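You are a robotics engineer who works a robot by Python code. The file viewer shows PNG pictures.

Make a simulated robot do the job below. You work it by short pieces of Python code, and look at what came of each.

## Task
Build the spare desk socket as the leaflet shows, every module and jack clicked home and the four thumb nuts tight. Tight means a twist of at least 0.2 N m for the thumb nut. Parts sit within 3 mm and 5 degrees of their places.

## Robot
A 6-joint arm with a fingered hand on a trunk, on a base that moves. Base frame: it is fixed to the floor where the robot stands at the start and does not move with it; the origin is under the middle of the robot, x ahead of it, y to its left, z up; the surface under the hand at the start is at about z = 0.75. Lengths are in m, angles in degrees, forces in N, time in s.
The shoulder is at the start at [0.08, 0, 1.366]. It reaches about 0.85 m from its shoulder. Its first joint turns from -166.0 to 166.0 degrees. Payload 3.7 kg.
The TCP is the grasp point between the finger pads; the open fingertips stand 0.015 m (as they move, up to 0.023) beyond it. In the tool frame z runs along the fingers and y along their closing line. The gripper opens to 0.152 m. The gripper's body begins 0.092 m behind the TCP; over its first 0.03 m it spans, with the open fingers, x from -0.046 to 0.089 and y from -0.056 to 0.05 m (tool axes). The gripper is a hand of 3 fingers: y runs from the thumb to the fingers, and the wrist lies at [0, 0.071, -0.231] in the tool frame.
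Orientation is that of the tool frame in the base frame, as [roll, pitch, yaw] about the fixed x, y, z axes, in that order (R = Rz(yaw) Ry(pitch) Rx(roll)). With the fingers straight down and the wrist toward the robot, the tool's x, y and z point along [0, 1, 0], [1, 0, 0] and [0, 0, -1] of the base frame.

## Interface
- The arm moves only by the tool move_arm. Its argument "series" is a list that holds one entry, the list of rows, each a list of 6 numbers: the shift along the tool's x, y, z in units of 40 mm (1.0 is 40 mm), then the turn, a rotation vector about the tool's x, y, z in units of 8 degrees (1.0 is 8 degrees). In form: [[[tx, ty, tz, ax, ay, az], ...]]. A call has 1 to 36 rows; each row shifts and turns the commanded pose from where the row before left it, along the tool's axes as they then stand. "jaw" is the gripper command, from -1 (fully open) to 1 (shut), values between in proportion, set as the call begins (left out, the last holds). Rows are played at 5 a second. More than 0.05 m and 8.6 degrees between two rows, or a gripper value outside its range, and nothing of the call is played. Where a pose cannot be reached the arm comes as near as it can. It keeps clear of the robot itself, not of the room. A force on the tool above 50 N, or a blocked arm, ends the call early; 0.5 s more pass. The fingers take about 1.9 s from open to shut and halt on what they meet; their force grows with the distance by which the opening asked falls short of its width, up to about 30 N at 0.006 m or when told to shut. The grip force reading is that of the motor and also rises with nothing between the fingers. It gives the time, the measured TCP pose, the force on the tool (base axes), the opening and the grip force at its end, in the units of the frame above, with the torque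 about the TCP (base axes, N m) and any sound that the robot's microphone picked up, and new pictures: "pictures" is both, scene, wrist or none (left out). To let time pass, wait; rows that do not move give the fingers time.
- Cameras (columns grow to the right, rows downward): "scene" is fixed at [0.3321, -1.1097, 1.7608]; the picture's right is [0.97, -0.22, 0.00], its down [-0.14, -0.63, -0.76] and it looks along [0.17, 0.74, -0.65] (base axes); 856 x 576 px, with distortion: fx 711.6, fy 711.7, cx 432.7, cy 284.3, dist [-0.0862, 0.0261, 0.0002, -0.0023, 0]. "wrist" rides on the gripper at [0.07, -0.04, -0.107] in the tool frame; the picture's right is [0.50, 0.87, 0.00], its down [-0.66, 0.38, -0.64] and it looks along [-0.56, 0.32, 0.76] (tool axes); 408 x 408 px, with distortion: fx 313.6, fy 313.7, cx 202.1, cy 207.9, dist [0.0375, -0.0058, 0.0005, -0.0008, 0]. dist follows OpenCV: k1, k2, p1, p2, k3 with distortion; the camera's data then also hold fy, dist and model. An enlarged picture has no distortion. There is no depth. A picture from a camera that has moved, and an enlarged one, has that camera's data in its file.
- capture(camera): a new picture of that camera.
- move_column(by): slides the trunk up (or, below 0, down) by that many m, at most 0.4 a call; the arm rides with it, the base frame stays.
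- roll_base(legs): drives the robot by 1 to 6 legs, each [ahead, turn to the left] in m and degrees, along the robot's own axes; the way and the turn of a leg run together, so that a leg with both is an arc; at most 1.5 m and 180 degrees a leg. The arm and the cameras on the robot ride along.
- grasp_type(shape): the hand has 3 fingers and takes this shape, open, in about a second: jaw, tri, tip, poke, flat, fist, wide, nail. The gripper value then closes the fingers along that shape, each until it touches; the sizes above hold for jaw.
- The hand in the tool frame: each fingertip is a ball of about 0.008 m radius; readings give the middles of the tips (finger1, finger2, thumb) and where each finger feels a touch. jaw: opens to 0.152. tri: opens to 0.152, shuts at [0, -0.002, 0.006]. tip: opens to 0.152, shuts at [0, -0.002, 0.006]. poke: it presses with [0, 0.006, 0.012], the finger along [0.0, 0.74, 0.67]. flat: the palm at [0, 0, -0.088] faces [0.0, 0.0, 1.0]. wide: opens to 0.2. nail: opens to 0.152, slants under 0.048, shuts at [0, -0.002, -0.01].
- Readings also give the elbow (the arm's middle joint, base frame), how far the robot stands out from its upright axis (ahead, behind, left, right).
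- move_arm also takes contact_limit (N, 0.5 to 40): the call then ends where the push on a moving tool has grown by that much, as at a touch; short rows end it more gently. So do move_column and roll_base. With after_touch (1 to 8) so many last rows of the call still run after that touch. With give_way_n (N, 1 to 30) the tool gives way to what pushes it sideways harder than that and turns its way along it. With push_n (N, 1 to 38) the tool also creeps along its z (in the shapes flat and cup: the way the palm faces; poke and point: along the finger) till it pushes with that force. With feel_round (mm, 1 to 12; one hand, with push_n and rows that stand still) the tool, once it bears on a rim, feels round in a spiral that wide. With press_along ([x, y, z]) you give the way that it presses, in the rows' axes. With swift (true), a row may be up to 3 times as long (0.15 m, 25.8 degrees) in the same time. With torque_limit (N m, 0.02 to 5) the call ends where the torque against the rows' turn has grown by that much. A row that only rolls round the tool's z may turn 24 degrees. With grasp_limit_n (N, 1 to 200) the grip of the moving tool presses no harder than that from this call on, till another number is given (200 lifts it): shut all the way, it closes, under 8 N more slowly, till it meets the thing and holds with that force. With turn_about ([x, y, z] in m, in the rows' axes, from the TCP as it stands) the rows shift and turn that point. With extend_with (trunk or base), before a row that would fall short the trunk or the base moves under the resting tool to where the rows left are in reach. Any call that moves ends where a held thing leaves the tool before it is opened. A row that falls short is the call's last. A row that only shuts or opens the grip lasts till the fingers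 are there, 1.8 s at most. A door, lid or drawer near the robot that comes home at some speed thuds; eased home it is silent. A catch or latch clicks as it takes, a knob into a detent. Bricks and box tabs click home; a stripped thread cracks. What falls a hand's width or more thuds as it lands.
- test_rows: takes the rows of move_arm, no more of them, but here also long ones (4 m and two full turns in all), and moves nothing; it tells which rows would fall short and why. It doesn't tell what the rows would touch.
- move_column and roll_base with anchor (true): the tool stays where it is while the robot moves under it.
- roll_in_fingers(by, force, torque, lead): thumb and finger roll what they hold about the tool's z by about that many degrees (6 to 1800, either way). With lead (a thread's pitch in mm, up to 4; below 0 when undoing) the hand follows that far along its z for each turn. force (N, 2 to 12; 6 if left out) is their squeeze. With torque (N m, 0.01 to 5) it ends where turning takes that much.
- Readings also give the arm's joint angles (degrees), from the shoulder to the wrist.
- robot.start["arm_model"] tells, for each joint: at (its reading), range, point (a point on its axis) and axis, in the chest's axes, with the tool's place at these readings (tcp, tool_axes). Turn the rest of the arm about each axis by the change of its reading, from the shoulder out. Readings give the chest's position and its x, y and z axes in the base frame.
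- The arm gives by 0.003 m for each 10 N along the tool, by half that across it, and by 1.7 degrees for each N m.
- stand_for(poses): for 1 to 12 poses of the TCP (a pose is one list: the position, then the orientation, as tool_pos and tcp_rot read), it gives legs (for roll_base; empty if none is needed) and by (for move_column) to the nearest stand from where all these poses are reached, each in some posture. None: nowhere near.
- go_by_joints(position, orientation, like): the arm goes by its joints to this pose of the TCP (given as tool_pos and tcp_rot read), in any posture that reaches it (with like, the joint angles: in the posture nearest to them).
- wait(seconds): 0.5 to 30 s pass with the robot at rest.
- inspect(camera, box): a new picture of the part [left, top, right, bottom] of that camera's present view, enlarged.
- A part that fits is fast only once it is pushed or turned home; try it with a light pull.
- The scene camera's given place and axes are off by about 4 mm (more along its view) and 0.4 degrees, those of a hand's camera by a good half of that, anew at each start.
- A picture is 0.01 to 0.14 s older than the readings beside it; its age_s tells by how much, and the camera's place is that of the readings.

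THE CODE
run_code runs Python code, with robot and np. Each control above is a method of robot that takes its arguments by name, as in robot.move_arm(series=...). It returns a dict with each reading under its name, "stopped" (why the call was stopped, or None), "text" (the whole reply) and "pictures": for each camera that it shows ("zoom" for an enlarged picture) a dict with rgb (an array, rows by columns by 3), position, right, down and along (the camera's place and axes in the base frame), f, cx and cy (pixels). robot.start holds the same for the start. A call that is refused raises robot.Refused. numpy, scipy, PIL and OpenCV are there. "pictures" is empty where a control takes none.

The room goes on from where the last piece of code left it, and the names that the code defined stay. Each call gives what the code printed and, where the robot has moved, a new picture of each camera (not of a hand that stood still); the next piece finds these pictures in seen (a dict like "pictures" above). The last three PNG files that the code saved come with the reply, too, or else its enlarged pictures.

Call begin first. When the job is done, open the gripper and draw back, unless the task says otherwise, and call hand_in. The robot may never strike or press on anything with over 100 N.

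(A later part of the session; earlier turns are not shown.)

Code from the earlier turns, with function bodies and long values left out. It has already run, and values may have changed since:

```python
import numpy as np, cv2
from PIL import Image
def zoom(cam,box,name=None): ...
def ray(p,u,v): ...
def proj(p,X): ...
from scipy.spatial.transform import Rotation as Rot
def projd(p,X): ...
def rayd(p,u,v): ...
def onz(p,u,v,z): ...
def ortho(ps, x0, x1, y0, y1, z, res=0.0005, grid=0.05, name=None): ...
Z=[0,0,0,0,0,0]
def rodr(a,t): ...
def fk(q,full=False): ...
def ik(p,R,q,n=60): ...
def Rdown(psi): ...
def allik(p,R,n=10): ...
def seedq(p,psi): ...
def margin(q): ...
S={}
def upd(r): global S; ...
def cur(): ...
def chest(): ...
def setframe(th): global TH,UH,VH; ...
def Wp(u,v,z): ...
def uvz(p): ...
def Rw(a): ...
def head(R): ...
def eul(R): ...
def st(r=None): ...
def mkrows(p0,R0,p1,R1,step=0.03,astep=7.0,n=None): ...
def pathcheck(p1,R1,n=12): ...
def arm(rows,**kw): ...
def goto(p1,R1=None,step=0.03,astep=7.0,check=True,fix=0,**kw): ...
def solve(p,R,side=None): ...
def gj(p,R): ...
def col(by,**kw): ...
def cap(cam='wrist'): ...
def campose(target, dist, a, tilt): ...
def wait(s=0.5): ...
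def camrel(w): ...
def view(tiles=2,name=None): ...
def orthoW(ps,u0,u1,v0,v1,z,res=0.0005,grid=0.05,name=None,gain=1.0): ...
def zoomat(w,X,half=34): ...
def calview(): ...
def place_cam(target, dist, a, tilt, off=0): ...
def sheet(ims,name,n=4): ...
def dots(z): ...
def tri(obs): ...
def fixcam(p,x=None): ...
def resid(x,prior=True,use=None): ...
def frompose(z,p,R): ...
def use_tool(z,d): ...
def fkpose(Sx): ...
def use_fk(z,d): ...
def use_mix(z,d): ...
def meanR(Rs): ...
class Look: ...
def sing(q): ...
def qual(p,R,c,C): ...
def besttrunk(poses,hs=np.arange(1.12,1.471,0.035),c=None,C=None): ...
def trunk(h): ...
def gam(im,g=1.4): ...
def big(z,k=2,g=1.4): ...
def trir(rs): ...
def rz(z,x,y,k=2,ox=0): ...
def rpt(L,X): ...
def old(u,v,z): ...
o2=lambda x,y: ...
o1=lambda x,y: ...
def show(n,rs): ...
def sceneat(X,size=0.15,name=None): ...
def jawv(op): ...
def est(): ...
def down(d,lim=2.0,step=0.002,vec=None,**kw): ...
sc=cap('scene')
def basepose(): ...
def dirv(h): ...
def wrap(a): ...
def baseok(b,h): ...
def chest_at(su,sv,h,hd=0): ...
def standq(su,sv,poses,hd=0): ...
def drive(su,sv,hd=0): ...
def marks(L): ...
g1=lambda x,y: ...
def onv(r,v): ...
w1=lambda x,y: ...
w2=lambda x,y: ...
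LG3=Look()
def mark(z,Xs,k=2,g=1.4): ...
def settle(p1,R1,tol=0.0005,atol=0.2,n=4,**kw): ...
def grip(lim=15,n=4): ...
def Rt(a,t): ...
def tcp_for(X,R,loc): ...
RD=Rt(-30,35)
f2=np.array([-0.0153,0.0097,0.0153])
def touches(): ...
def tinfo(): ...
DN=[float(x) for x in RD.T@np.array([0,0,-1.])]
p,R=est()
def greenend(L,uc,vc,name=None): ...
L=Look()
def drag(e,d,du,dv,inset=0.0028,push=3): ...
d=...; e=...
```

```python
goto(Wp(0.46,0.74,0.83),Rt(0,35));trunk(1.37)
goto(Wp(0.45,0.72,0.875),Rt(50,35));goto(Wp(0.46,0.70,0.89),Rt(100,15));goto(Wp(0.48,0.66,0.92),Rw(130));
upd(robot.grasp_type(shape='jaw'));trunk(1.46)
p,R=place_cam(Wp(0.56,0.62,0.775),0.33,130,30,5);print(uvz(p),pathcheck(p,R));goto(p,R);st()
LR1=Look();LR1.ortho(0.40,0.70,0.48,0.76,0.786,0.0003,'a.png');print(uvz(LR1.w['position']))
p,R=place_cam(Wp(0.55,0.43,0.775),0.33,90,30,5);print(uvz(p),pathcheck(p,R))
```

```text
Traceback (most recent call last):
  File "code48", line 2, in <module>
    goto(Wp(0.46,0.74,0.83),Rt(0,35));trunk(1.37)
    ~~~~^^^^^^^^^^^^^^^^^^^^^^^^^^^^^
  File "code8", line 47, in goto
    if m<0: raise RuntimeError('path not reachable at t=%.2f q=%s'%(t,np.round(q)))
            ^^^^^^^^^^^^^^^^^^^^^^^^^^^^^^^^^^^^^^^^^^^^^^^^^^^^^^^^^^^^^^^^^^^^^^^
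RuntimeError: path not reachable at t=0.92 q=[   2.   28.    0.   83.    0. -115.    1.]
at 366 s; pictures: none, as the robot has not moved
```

```python
def interp(p0,R0,p1,R1,t):
    return p0+(p1-p0)*t, R0@Rot.from_rotvec(Rot.from_matrix(R0.T@R1).as_rotvec()*t).as_matrix()
def pathq(p0,R0,p1,R1,h,q0,c,C,n):
    q=np.array(q0,float);out=[]
    for hh in np.linspace(c[2],h,2+int(abs(h-c[2])/0.04))[1:]:
        q,e=ik(C.T@(p0-[c[0],c[1],hh]),C.T@R0,q,40)
        if e>1e-3: return [-1]*(n+1)
    for t in np.linspace(0,1,n+1):
        p,R=interp(p0,R0,p1,R1,t);q,e=ik(C.T@(p-[c[0],c[1],h]),C.T@R,q,40)
        if e>1e-3: return out+[-1]*(n+1-len(out))
        out.append(min(margin(q),sing(q)*500))
    return out
def travel(p1,R1=None,thr=6,**kw):
    for it in range(5):
        p0,R0=cur();c,C=chest();q0=S['joint angles']
        if R1 is None:R1=R0
        n=10;sc=pathq(p0,R0,p1,R1,c[2],q0,c,C,n)
        if min(sc[1:])>thr: return goto(p1,R1,check=False,**kw)
        best=None
        for h in list(np.arange(1.16,1.475,0.026))+[c[2]]:
            s=np.array(pathq(p0,R0,p1,R1,h,q0,c,C,n));
            if s[0]<1: continue
            k=int(np.argmax(np.r_[s[1:],-1]<2))
            key=(k,min(s[:k+1]))
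            if best is None or key>best[0]:best=(key,h)
        if best is None or best[0][0]==0: raise RuntimeError('travel blocked')
        (k,m),h=best;trunk(h)
        if k==n: return goto(p1,R1,check=False,**kw)
        k=max(1,k-1);goto(*interp(p0,R0,p1,R1,k/n),check=False,**kw)
    raise RuntimeError('travel: too many stages')
travel(Wp(0.46,0.74,0.83),Rt(0,35))
travel(Wp(0.45,0.72,0.875),Rt(50,35));travel(Wp(0.46,0.70,0.89),Rt(100,15));travel(Wp(0.48,0.66,0.92),Rw(130));
upd(robot.grasp_type(shape='jaw'));trunk(1.46)
p,R=place_cam(Wp(0.56,0.62,0.775),0.33,130,30,5);print(uvz(p),pathcheck(p,R));travel(p,R);st()
LR1=Look();LR1.ortho(0.40,0.70,0.48,0.76,0.786,0.0003,'a.png');print(uvz(LR1.w['position']))
p,R=place_cam(Wp(0.55,0.43,0.775),0.33,90,30,5);print(uvz(p),pathcheck(p,R))
```

```text
[0.57169563 0.61688612 0.97083103] (np.float64(33.3145198793039), array([  -4.74582156,   15.26862563,    0.        ,   84.2684781 ,
        -57.32079349,  -81.68548012, -136.27086448]), 1)
t 379.8 uvz [0.5712 0.6174 0.972 ] head 133.6 tilt 30.0 F [1.1, -0.1, -1.1] T [0.04, 0.01, 0.0] open 0.1506 gf 0.0 q [-4.8, 15.2, 0.0, 84.9, -57.3, -82.1, -136.7] ch 1.464 
[0.58397551 0.61595308 1.10216018]
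[0.5569578  0.42009682 0.97083103] (-1, array([  -2.89393106,   -0.68830768,    0.        ,  104.99505601,
        -63.08622256, -115.        , -121.7516852 ]), np.float64(1.0))
at 380 s; pictures: scene, wrist, a.png
```

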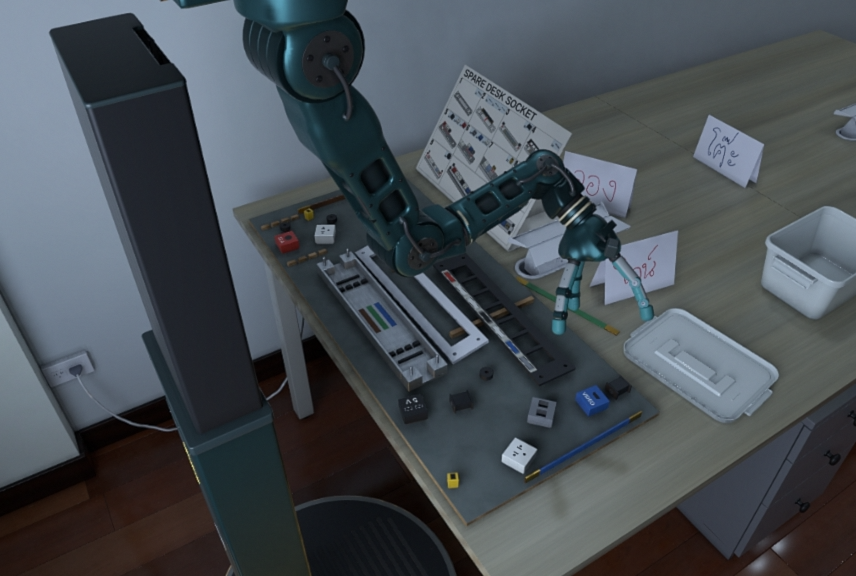

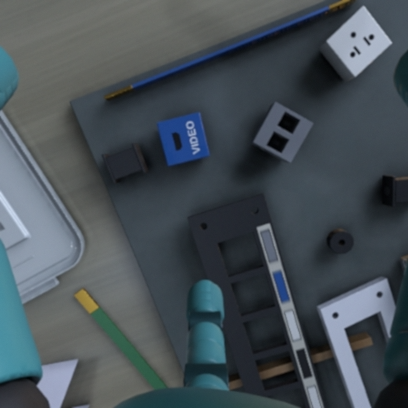

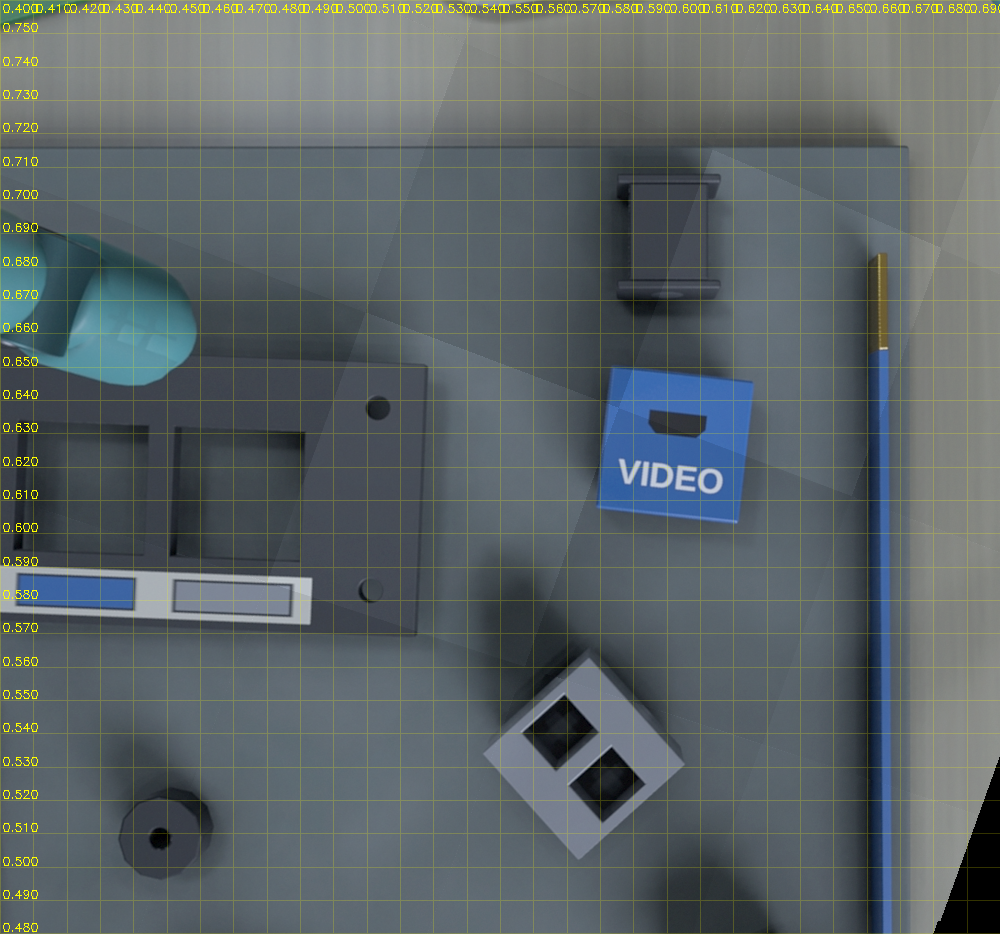

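```python
p,R=place_cam(Wp(0.54,0.41,0.775),0.31,100,20,18);print(uvz(p),pathcheck(p,R));travel(p,R);st()
LR2=Look();LR2.ortho(0.38,0.70,0.29,0.52,0.786,0.0003,'a.png',grid=0.02);print(uvz(LR2.w['position']))
```

```text
[0.52234853 0.43265378 0.95672543] (np.float64(3.6465983388229546), array([  -9.36098001,   -6.08759035,    0.        ,  112.53952513,
        -55.43413832, -111.35340166, -116.71160079]), 1)
t 382.2 uvz [0.5229 0.4342 0.9556] head 101.8 tilt 20.1 F [-0.4, -0.7, 0.0] T [0.01, -0.02, -0.01] open 0.1506 gf 0.2 q [-8.9, -6.1, 0.0, 112.8, -55.2, -111.2, -117.4] ch 1.464 
[0.5485158  0.40998929 1.08285217]
at 383 s; pictures: scene, wrist, a.png
```

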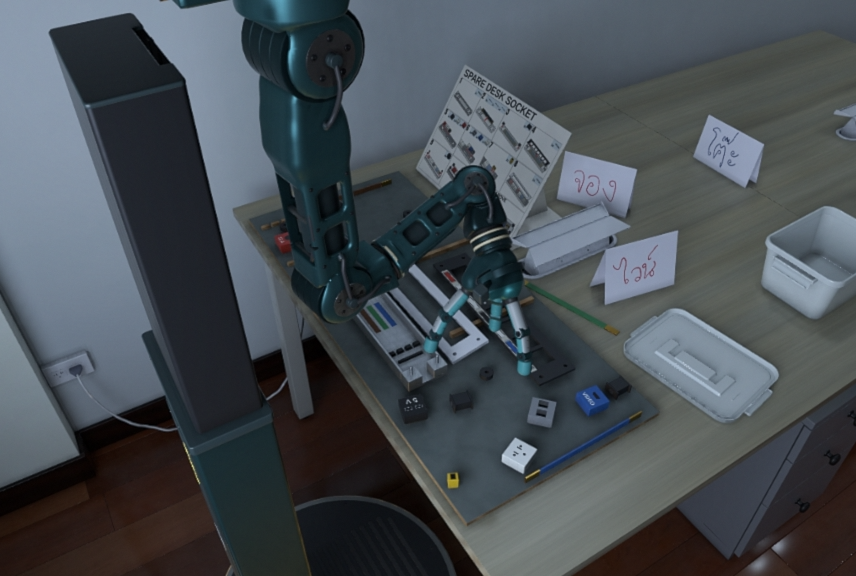

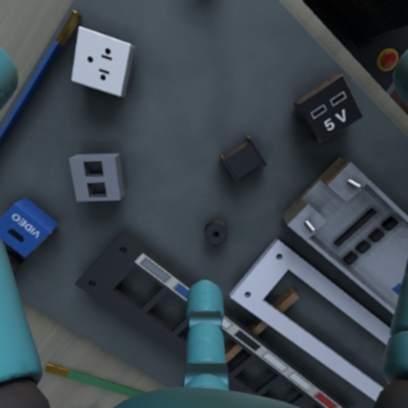

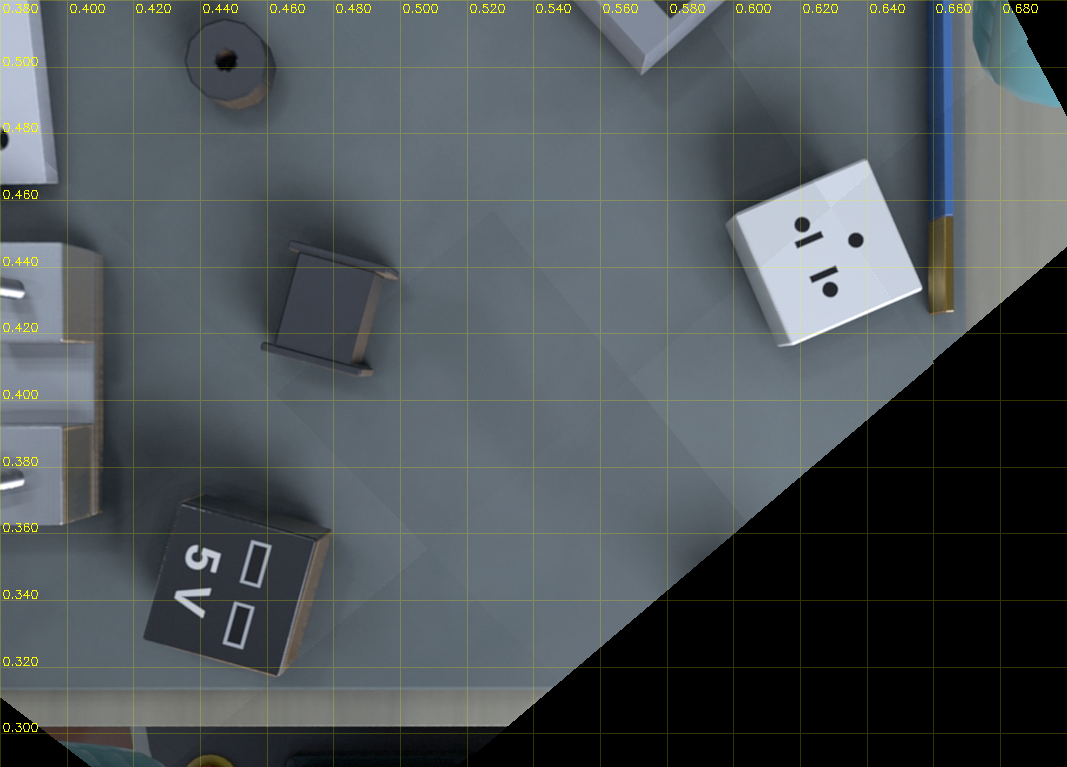

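```python
travel(Wp(0.46,0.62,0.93),Rw(137))
upd(robot.grasp_type(shape='nail'));arm([Z]*2,jaw=jawv(0.042));wait(1)
ang=16.8;dB=np.array([np.cos(np.radians(ang)),np.sin(np.radians(ang))]);nB=np.array([-dB[1],dB[0]])
eB=np.array([0.4845,0.8047]);gB=eB-0.080*dB
RB=Rw(120+ang);PB=Wp(*(gB+0.0055*nB),0.75)
print(besttrunk([(PB+[0,0,z],RB) for z in (0,0.09)]))
travel(Wp(0.43,0.74,0.89),RB);trunk(1.30)
travel(PB+[0,0,0.08],RB);st();print(S['fingertips'])
L=Look();e,d=greenend(L,0.48,0.79,'c.png');print(e)
sheet([mark(L.w,[Wp(*gB,0.753)]),cv2.resize(gam(sceneat(PB+[0,0,0.08],0.2)['rgb'])[:,140:716],(816,816))],'a.png',2)
```

```text
(np.float64(1.2249999999999999), [16.0, 20.0, 24.0, 29.0, 25.0, 0.0, -1.0, -1.0, -1.0, -1.0, -1.0])
t 395.0 uvz [0.4054 0.7868 0.8292] head 136.8 tilt 0.4 F [0.3, -0.5, 0.3] T [-0.01, 0.02, -0.01] open 0.0415 gf 0.1 q [-9.7, 42.3, 0.0, 53.4, -32.5, -72.3, -123.7] ch 1.298 
[[0.0251, 0.0153, -0.0096], [-0.0253, 0.0149, -0.0097], [0.0001, -0.0292, -0.0101]]
green boundary [0.4542 0.7981] angle 16.6 width 0.014434563
[0.4829265 0.8066633]
at 395 s; pictures: scene, wrist, c.png, a.png
```

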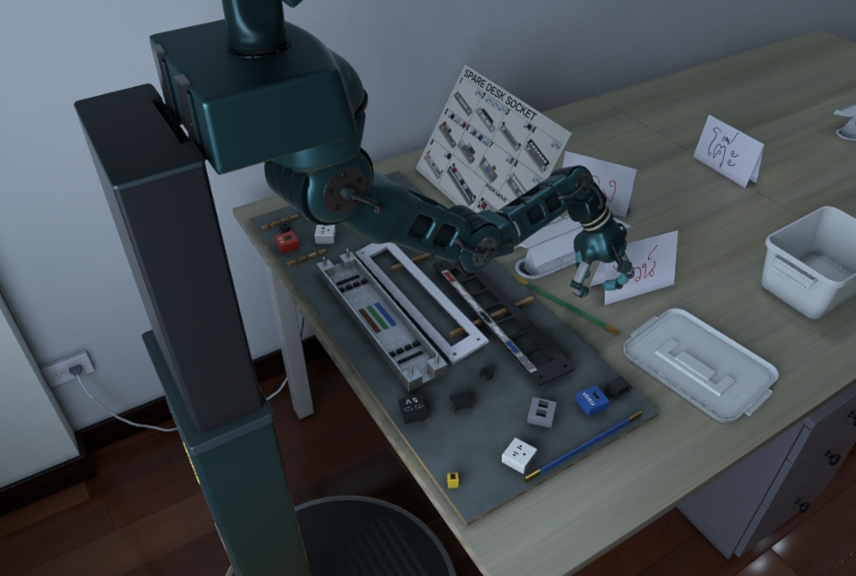

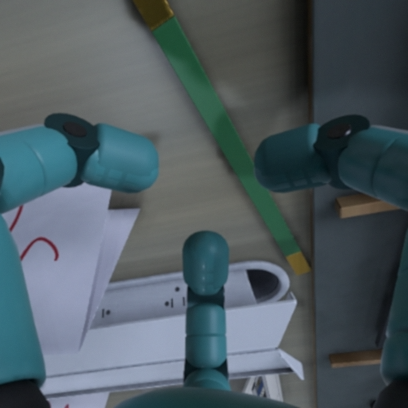

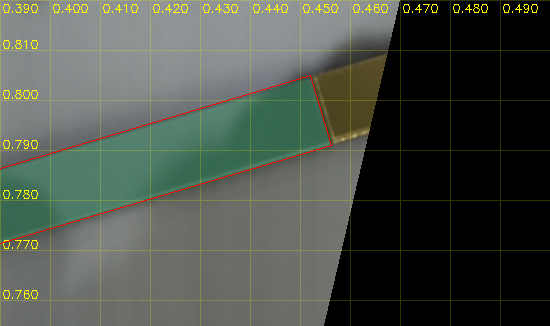

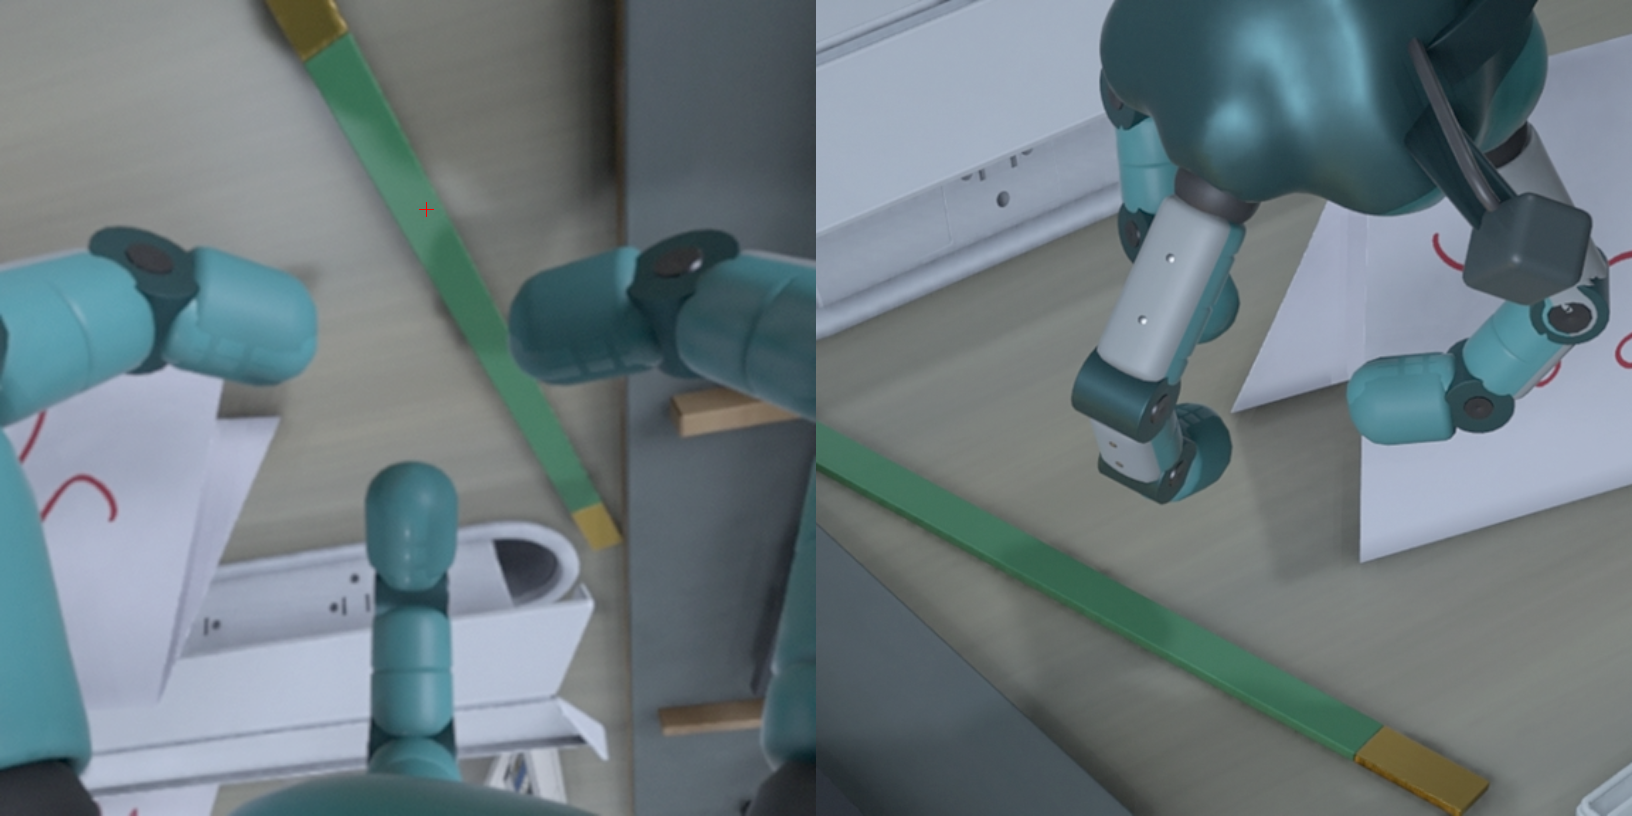

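```python
def intool(L,r): o,d=r;return L.R.T@(o-L.p),L.R.T@d
o,d_=intool(L,rz(L.w,149,259));print('distal joint (nail)',o+d_*(0.0095-o[0])/d_[0])
o,d_=intool(LG3,rz(LG3.w,1912-1632,308));print('distal joint (jaw .022)',o+d_*(0.0095-o[0])/d_[0])
o,d_=intool(LG3,rz(LG3.w,1712-1632,341));print('knuckle (jaw .022)',o+d_*(0.0105-o[0])/d_[0])
o,d_=rz(sc,607,246,1);print('card top',uvz(o+d_*(0.378-o@UH)/(d_@UH)))
eB=np.array([0.4837,0.8057]);gB=eB-0.080*dB;PB=Wp(*(gB+0.006*nB),0.75)
trunk(1.265)
travel(PB+[0,0,0.03],RB,step=0.01,contact_limit=3);L=settle(PB+[0,0,0.012],RB,n=3,contact_limit=2)
down(0.018,2.5,0.001);wait();st();tinfo()
L=Look(False)
sheet([mark(L.w,[Wp(*gB,0.753)]),cv2.resize(gam(sceneat(PB+[0,0,0.03],0.16)['rgb'])[:,140:716],(816,816))],'a.png',2)
```

```text
distal joint (nail) [ 0.0095     -0.05137536 -0.02098825]
distal joint (jaw .022) [ 0.0095     -0.03128105 -0.01764442]
knuckle (jaw .022) [ 0.0105     -0.05226675 -0.04503092]
card top [0.378      0.85324144 0.88660034]
settle 2 err uvz mm [ 0.6 -0.3 -1. ] rot [-0.42 -0.17 -0.07]
t 407.2 uvz [0.4049 0.7891 0.7499] head 136.8 tilt 0.3 F [-0.19, -0.52, 0.73] T [-0.02, 0.02, 0.03] open 0.0417 gf 0.0 q [-9.9, 44.2, 0.0, 38.9, -35.7, -61.3, -115.5] ch 1.265 
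   | touch: [[0.0216, 0.0113, -0.0023], -, -]
  finger 0 touch uvz [0.4122 0.7658 0.7513] from ball mm [ 0.2  5.3 -7.3]
at 407 s; pictures: scene, wrist, a.png
```

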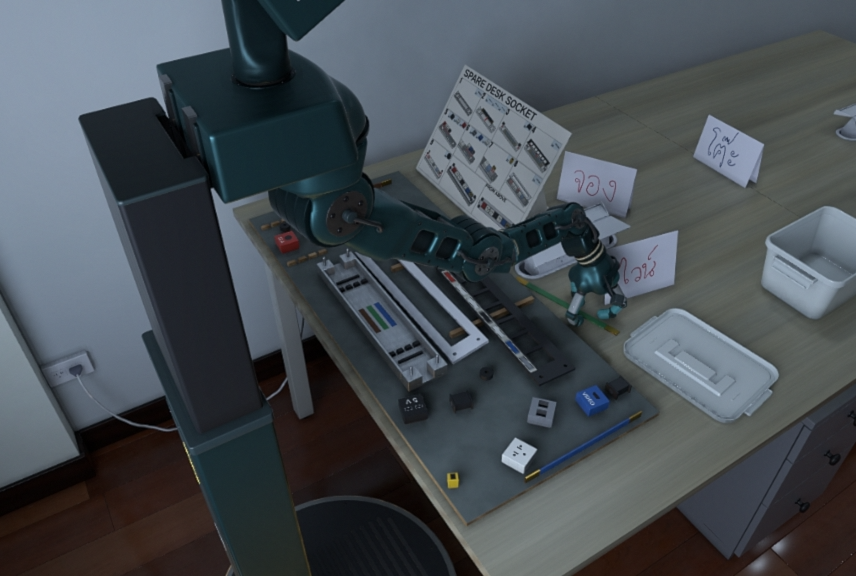

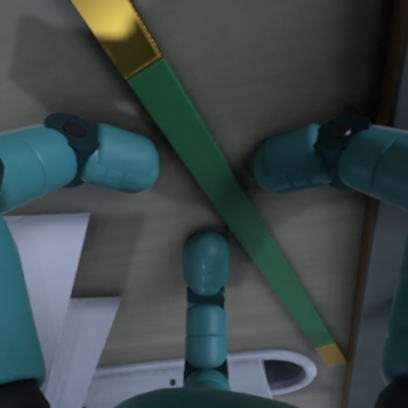

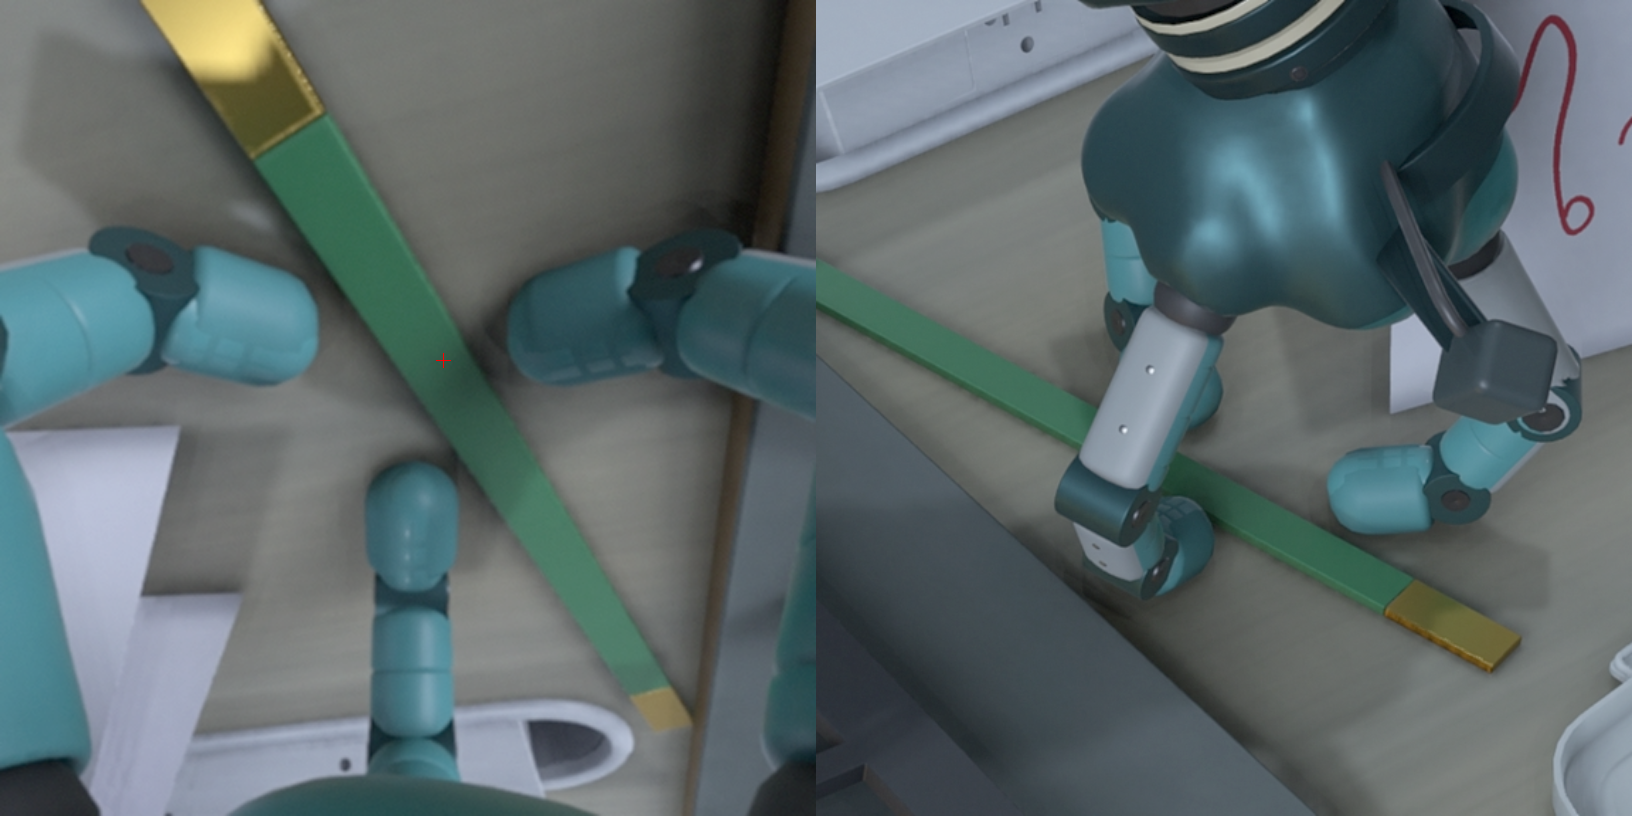

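```python
arm([Z]*5,push_n=3);st();tinfo()
arm([Z]*10,jaw=1,grasp_limit_n=5,push_n=3);st();tinfo();print(S['fingertips'])
La=Look(False)
arm([[0,0,-0.1,0,0,0]]*2);wait();st();tinfo()
Lb=Look(False)
sheet([big(La.w),big(Lb.w)],'a.png',2);sceneat(PB+[0,0,0.03]-0.04*UH,0.2,'b.png');
```

```text
t 408.3 uvz [0.4048 0.7891 0.7496] head 136.8 tilt 0.3 F [-0.25, -0.13, 2.34] T [-0.01, 0.02, 0.02] open 0.0418 gf 0.0 q [-9.9, 44.4, 0.0, 38.6, -35.8, -61.1, -115.3] ch 1.265 
   | touch: [[0.0218, 0.0136, -0.0025], [-0.0189, 0.0154, -0.002], -]
  finger 0 touch uvz [0.4106 0.7646 0.7516] from ball mm [-1.3  3.5 -7.1]
  finger 1 touch uvz [0.3797 0.7912 0.7514] from ball mm [ 4.4 -4.6 -8.3]
t 410.8 uvz [0.4051 0.7892 0.7486] head 136.7 tilt 0.5 F [0.16, 0.67, 3.16] T [-0.04, 0.04, -0.05] open 0.0113 gf 4.8 q [-9.9, 44.4, 0.0, 38.6, -35.8, -61.1, -115.2] ch 1.265 
   | touch: [[0.0154, 0.007, -0.0038], [-0.0036, 0.0063, -0.0016], -]
  finger 0 touch uvz [0.4105 0.7739 0.7524] from ball mm [-0.3  5.4 -6.3]
  finger 1 touch uvz [0.3971 0.7875 0.7504] from ball mm [ 1.7 -3.9 -7.1]
[[0.0193, 0.0107, -0.0101], [-0.0076, 0.0046, -0.0087], [0.0, -0.0103, -0.0117]]
t 412.6 uvz [0.4038 0.7883 0.753 ] head 136.7 tilt 0.4 F [0.16, -0.13, -0.68] T [0.0, 0.0, -0.03] open 0.0111 gf 5.5 q [-9.9, 43.6, 0.0, 41.0, -35.3, -62.5, -116.3] ch 1.264 
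   | touch: [[0.0155, 0.006, -0.0034], [-0.001, 0.0055, -0.0019], -]
  finger 0 touch uvz [0.4108 0.7729 0.7553] from ball mm [ 0.4  6.1 -6.7]
  finger 1 touch uvz [0.3991 0.7846 0.754 ] from ball mm [ 4.2 -5.1 -6.8]
at 414 s; pictures: scene, wrist, a.png, b.png
```

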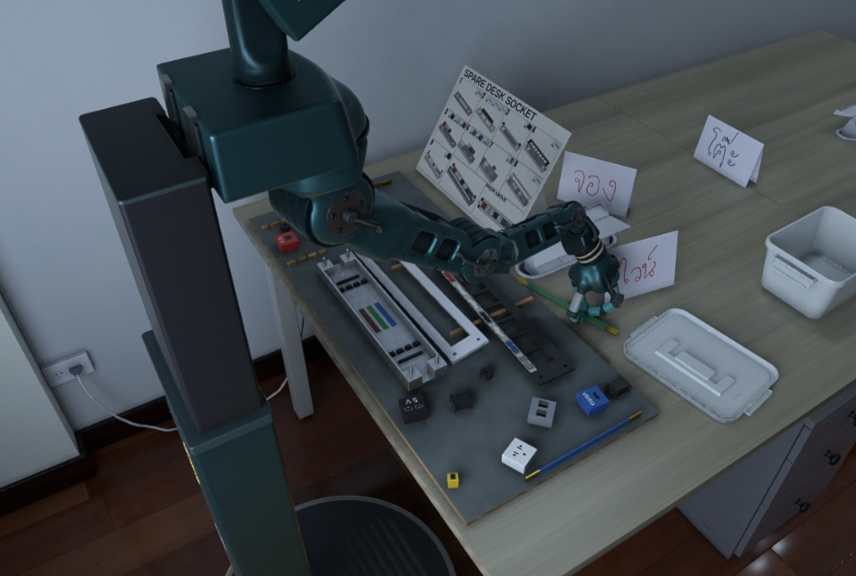

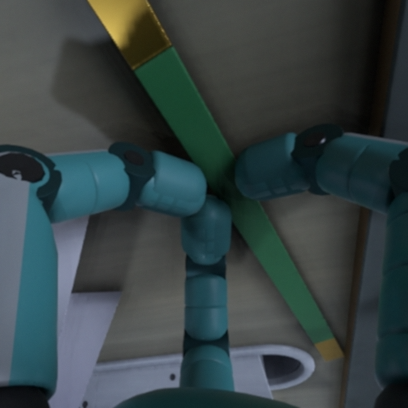

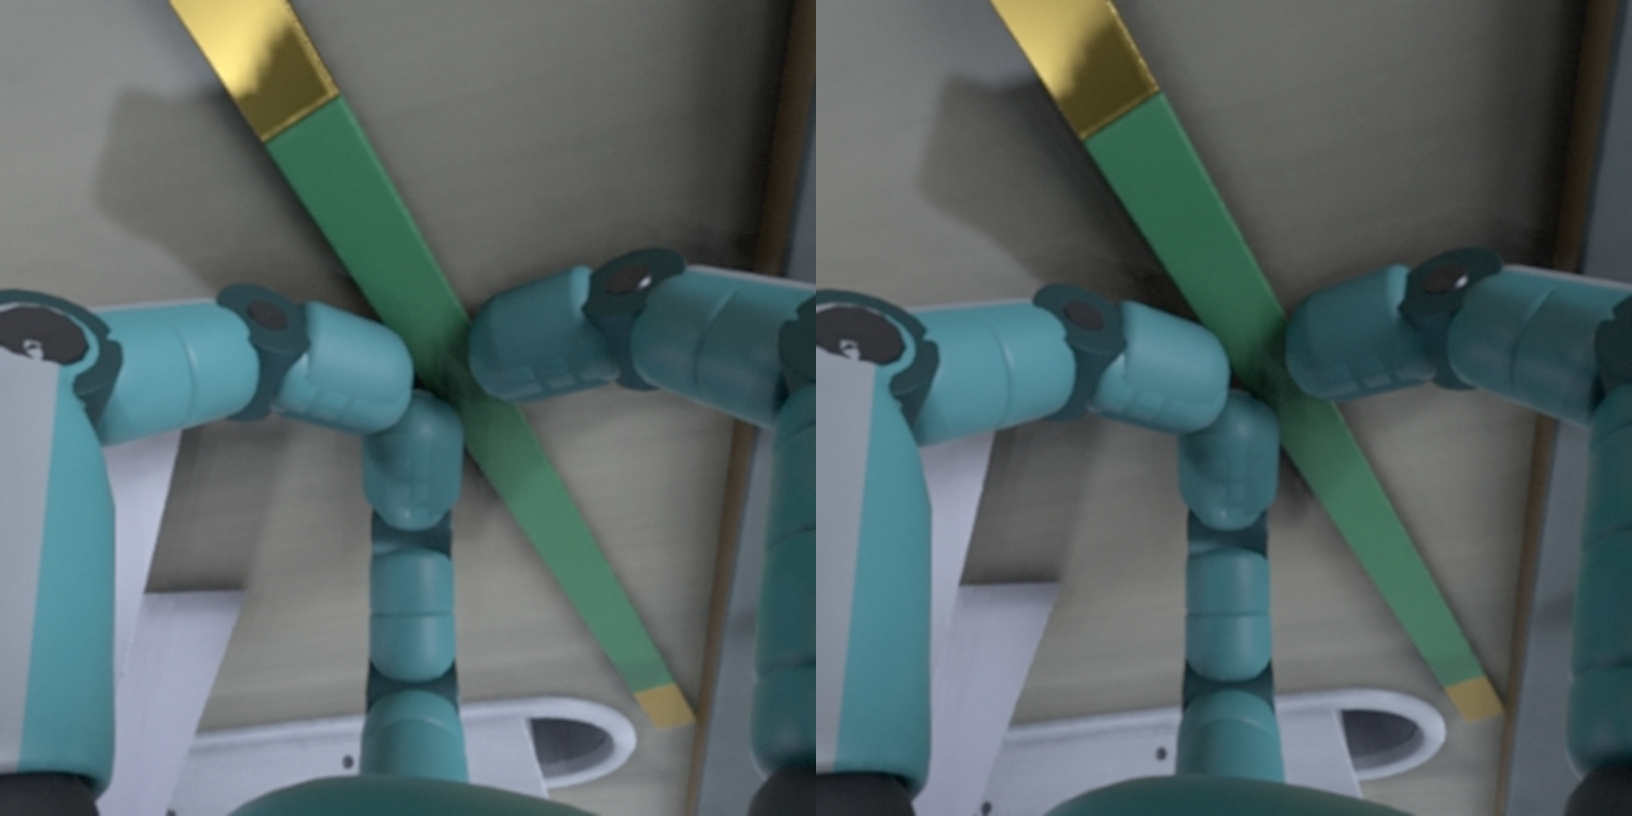

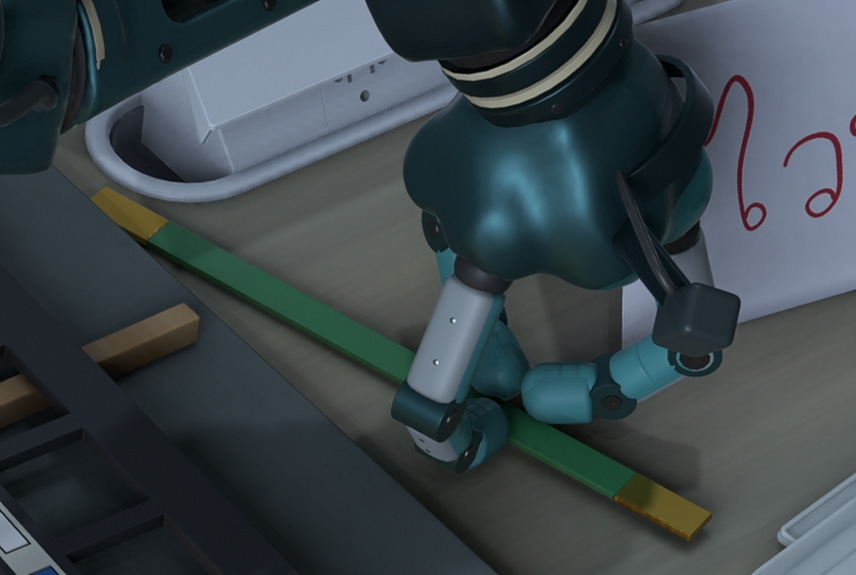

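```python
arm([[0,0,-0.05,0,0,0]]*6);wait(1);st();tinfo()
Lc=Look(False)
sheet([big(Lb.w),big(Lc.w)],'a.png',2);sceneat(PB+[0,0,0.03]-0.04*UH,0.2,'b.png');
```

```text
t 418.4 uvz [0.4042 0.7867 0.764 ] head 136.7 tilt 0.4 F [0.52, -0.36, -0.45] T [0.03, 0.0, -0.05] open 0.0111 gf 4.8 q [-9.9, 42.6, 0.0, 45.7, -34.3, -65.5, -118.6] ch 1.264 
   | touch: [[0.0153, 0.0056, -0.0016], [-0.0008, 0.0057, -0.0021], -]
  finger 0 touch uvz [0.4112 0.7724 0.7652] from ball mm [ 0.9  6.2 -7.8]
  finger 1 touch uvz [0.3994 0.7834 0.7658] from ball mm [ 4.7 -5.4 -7.5]
at 420 s; pictures: scene, wrist, a.png, b.png
```

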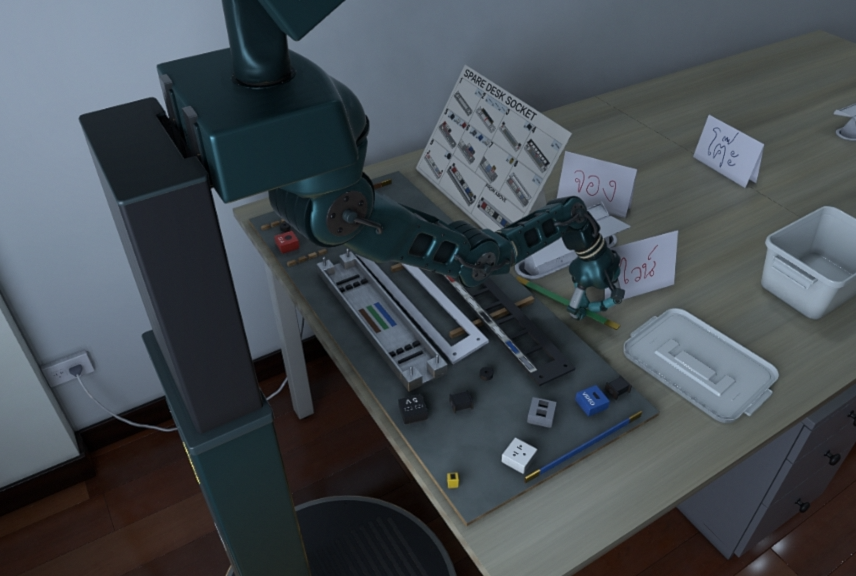

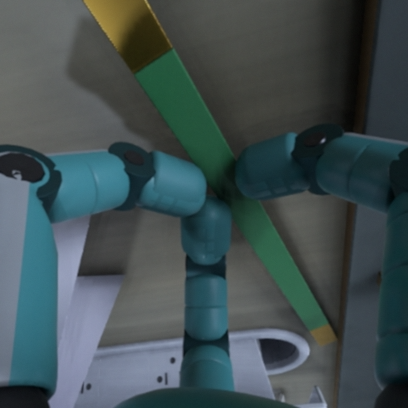

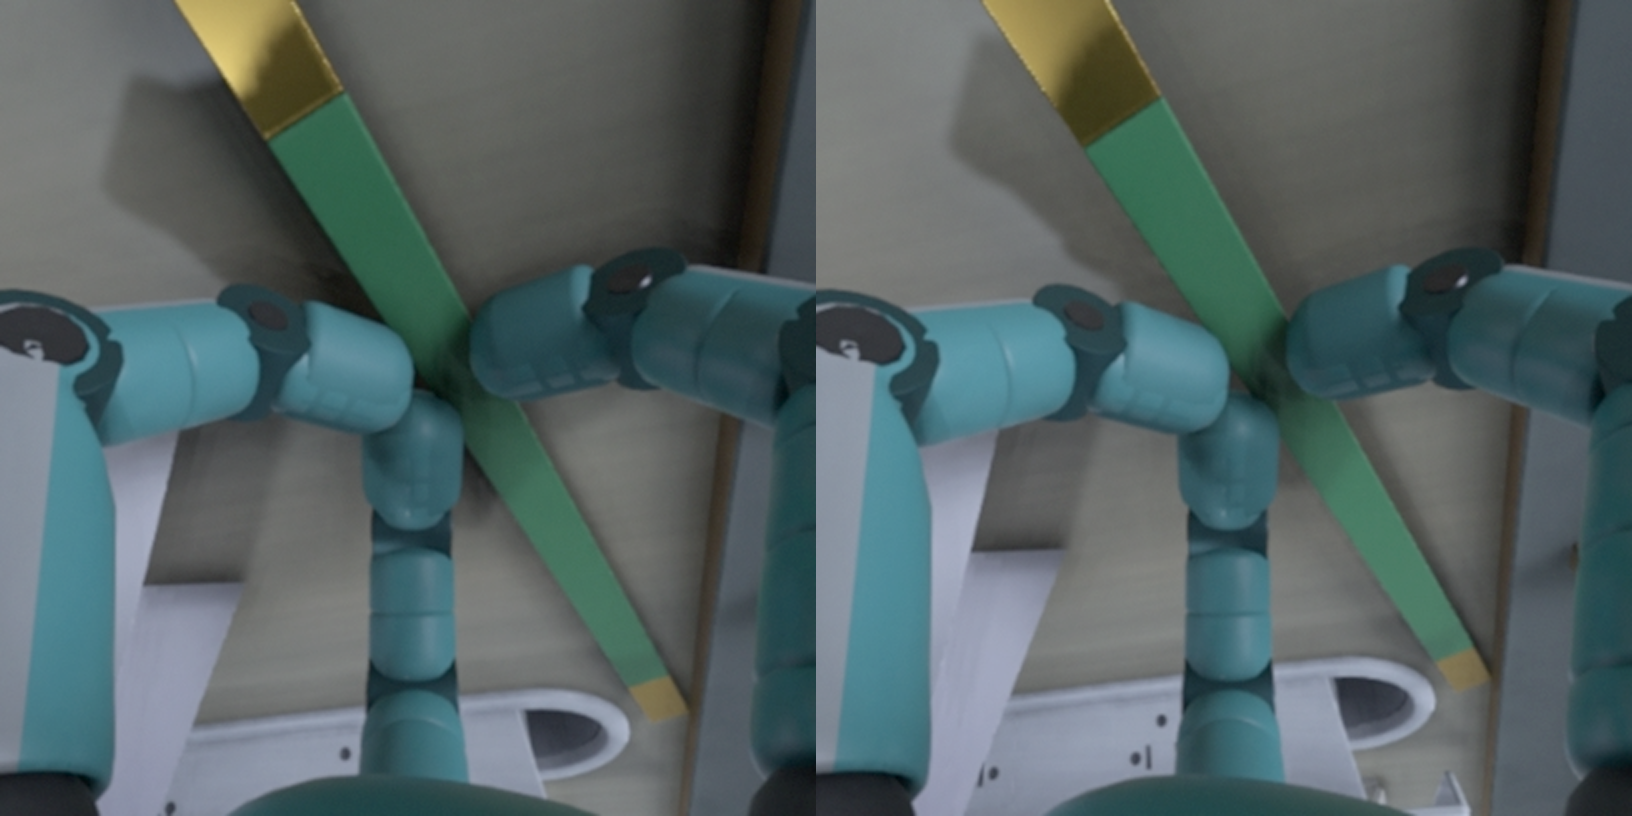

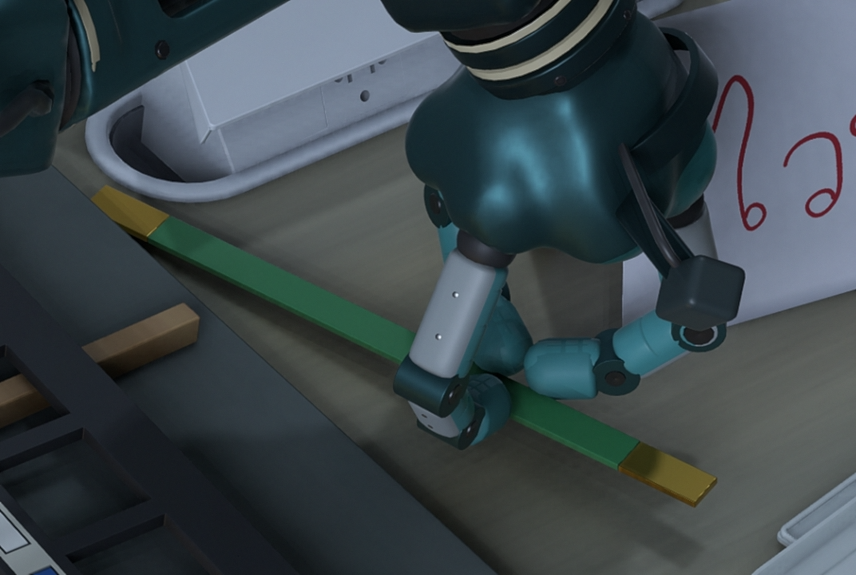

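```python
p,R=est();goto(p+Wp(*(0.008*dB+0.004*nB),-0.008),R,step=0.002)
down(0.012,1.5,0.001);st()
arm([Z]*4,jaw=jawv(0.042));wait();
p,R=est();goto(p+[0,0,0.03],R,step=0.006)
L=Look();e,d=greenend(L,0.49,0.79);print(e)
ang=np.degrees(np.arctan2(d[1],d[0]))
goto(Wp(0.40,0.77,0.85),RB);L=Look();L.ortho(0.22,0.51,0.71,0.86,0.753,0.0003,'a.png',grid=0.02);st()
```

```text
t 425.5 uvz [0.4096 0.7939 0.7503] head 136.7 tilt 0.4 F [-0.2, 0.3, -0.1] T [0.0, 0.0, -0.01] open 0.0111 gf 5.1 q [-9.1, 45.7, 0.0, 36.2, -35.9, -59.8, -115.3] ch 1.264 STOP:stopped in row 8: the force on the tool changed by as much as was asked; the commanded pose now lies on the row's line, as far along as the tool got
   | touch: [[0.014, 0.0096, -0.0023], [-0.0002, 0.0062, -0.002], -]
   | stopped in row 8: the force on the tool changed by as much as was asked; the commanded pose now lies on the row's line, as far along as the tool got
green boundary [0.4612 0.802 ] angle 17.7 width 0.014882994
[0.48977476 0.8111371 ]
t 430.9 uvz [0.3997 0.7684 0.8513] head 136.8 tilt 0.0 F [0.27, -0.1, 0.24] T [0.03, 0.02, 0.0] open 0.0414 gf 0.0 q [-10.8, 39.5, 0.0, 70.8, -31.5, -84.9, -130.5] ch 1.264
at 431 s; pictures: scene, wrist, a.png
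```

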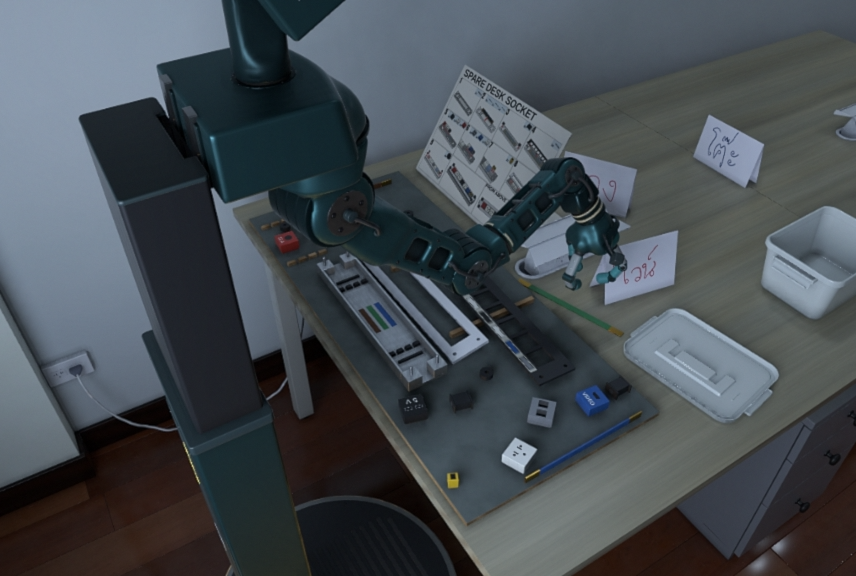

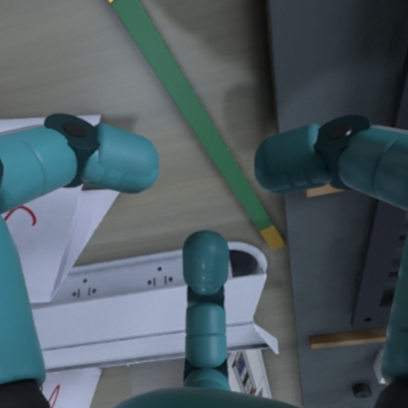

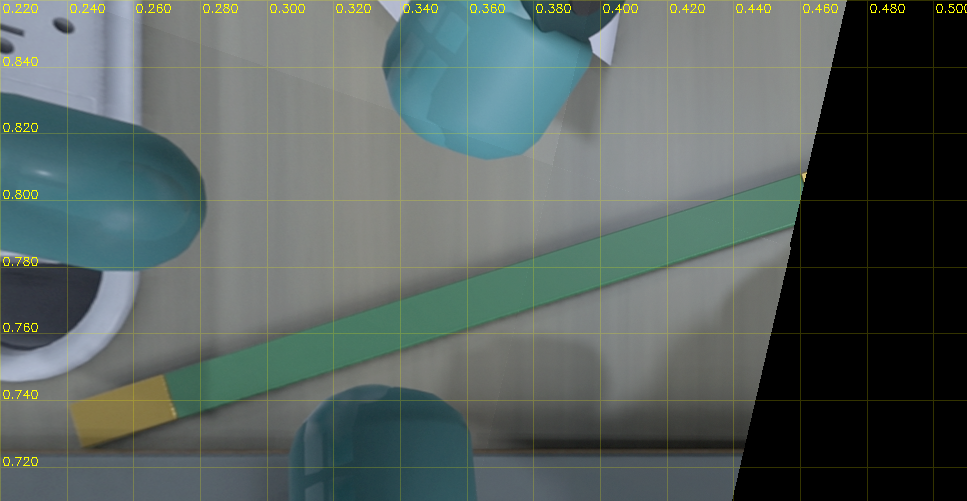

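```python
ang=17.6;dB=np.array([np.cos(np.radians(ang)),np.sin(np.radians(ang))]);nB=np.array([-dB[1],dB[0]])
gB=np.array([0.3662,0.7718])+0.003*dB
RB=Rw(120+ang);PB=Wp(*(gB+0.0055*nB),0.75)
arm([Z]*2,jaw=jawv(0.0375))
goto(PB+[0,0,0.09],RB);goto(PB+[0,0,0.03],RB,step=0.01,contact_limit=3);L=settle(PB+[0,0,0.012],RB,n=3,contact_limit=2)
down(0.018,2.5,0.001);wait();st();tinfo()
ok=all(t is None or t[2]>-0.005 for t in touches()) and cur()[0][2]<0.7515
La=Look(False)
if ok:
    arm([Z]*4,push_n=3)
    arm([Z]*10,jaw=jawv(0.015),grasp_limit_n=8,push_n=3);st();tinfo();print(S['fingertips'])
    arm([[0,0,-0.075,0,0,0]]*6);wait();st();tinfo()
Lb=Look(False)
sheet([big(La.w),big(Lb.w)],'a.png',2);sceneat(PB+[0,0,0.03],0.2,'b.png');
```

```text
settle 2 err uvz mm [ 0.5 -0.   0.5] rot [ 0.02 -0.05  0.41]
t 443.0 uvz [0.3671 0.7781 0.7495] head 137.1 tilt 0.0 F [1.65, 0.36, 0.93] T [-0.05, 0.1, 0.04] open 0.0378 gf 0.0 q [-14.0, 43.4, 0.0, 40.9, -36.4, -64.6, -113.1] ch 1.264 
   | touch: [[0.0462, 0.0289, -0.0111], -, -]
  finger 0 touch uvz [0.3815 0.7256 0.7602] from ball mm [  6.4 -27.6  -0.6]
at 443 s; pictures: scene, wrist, a.png, b.png
```

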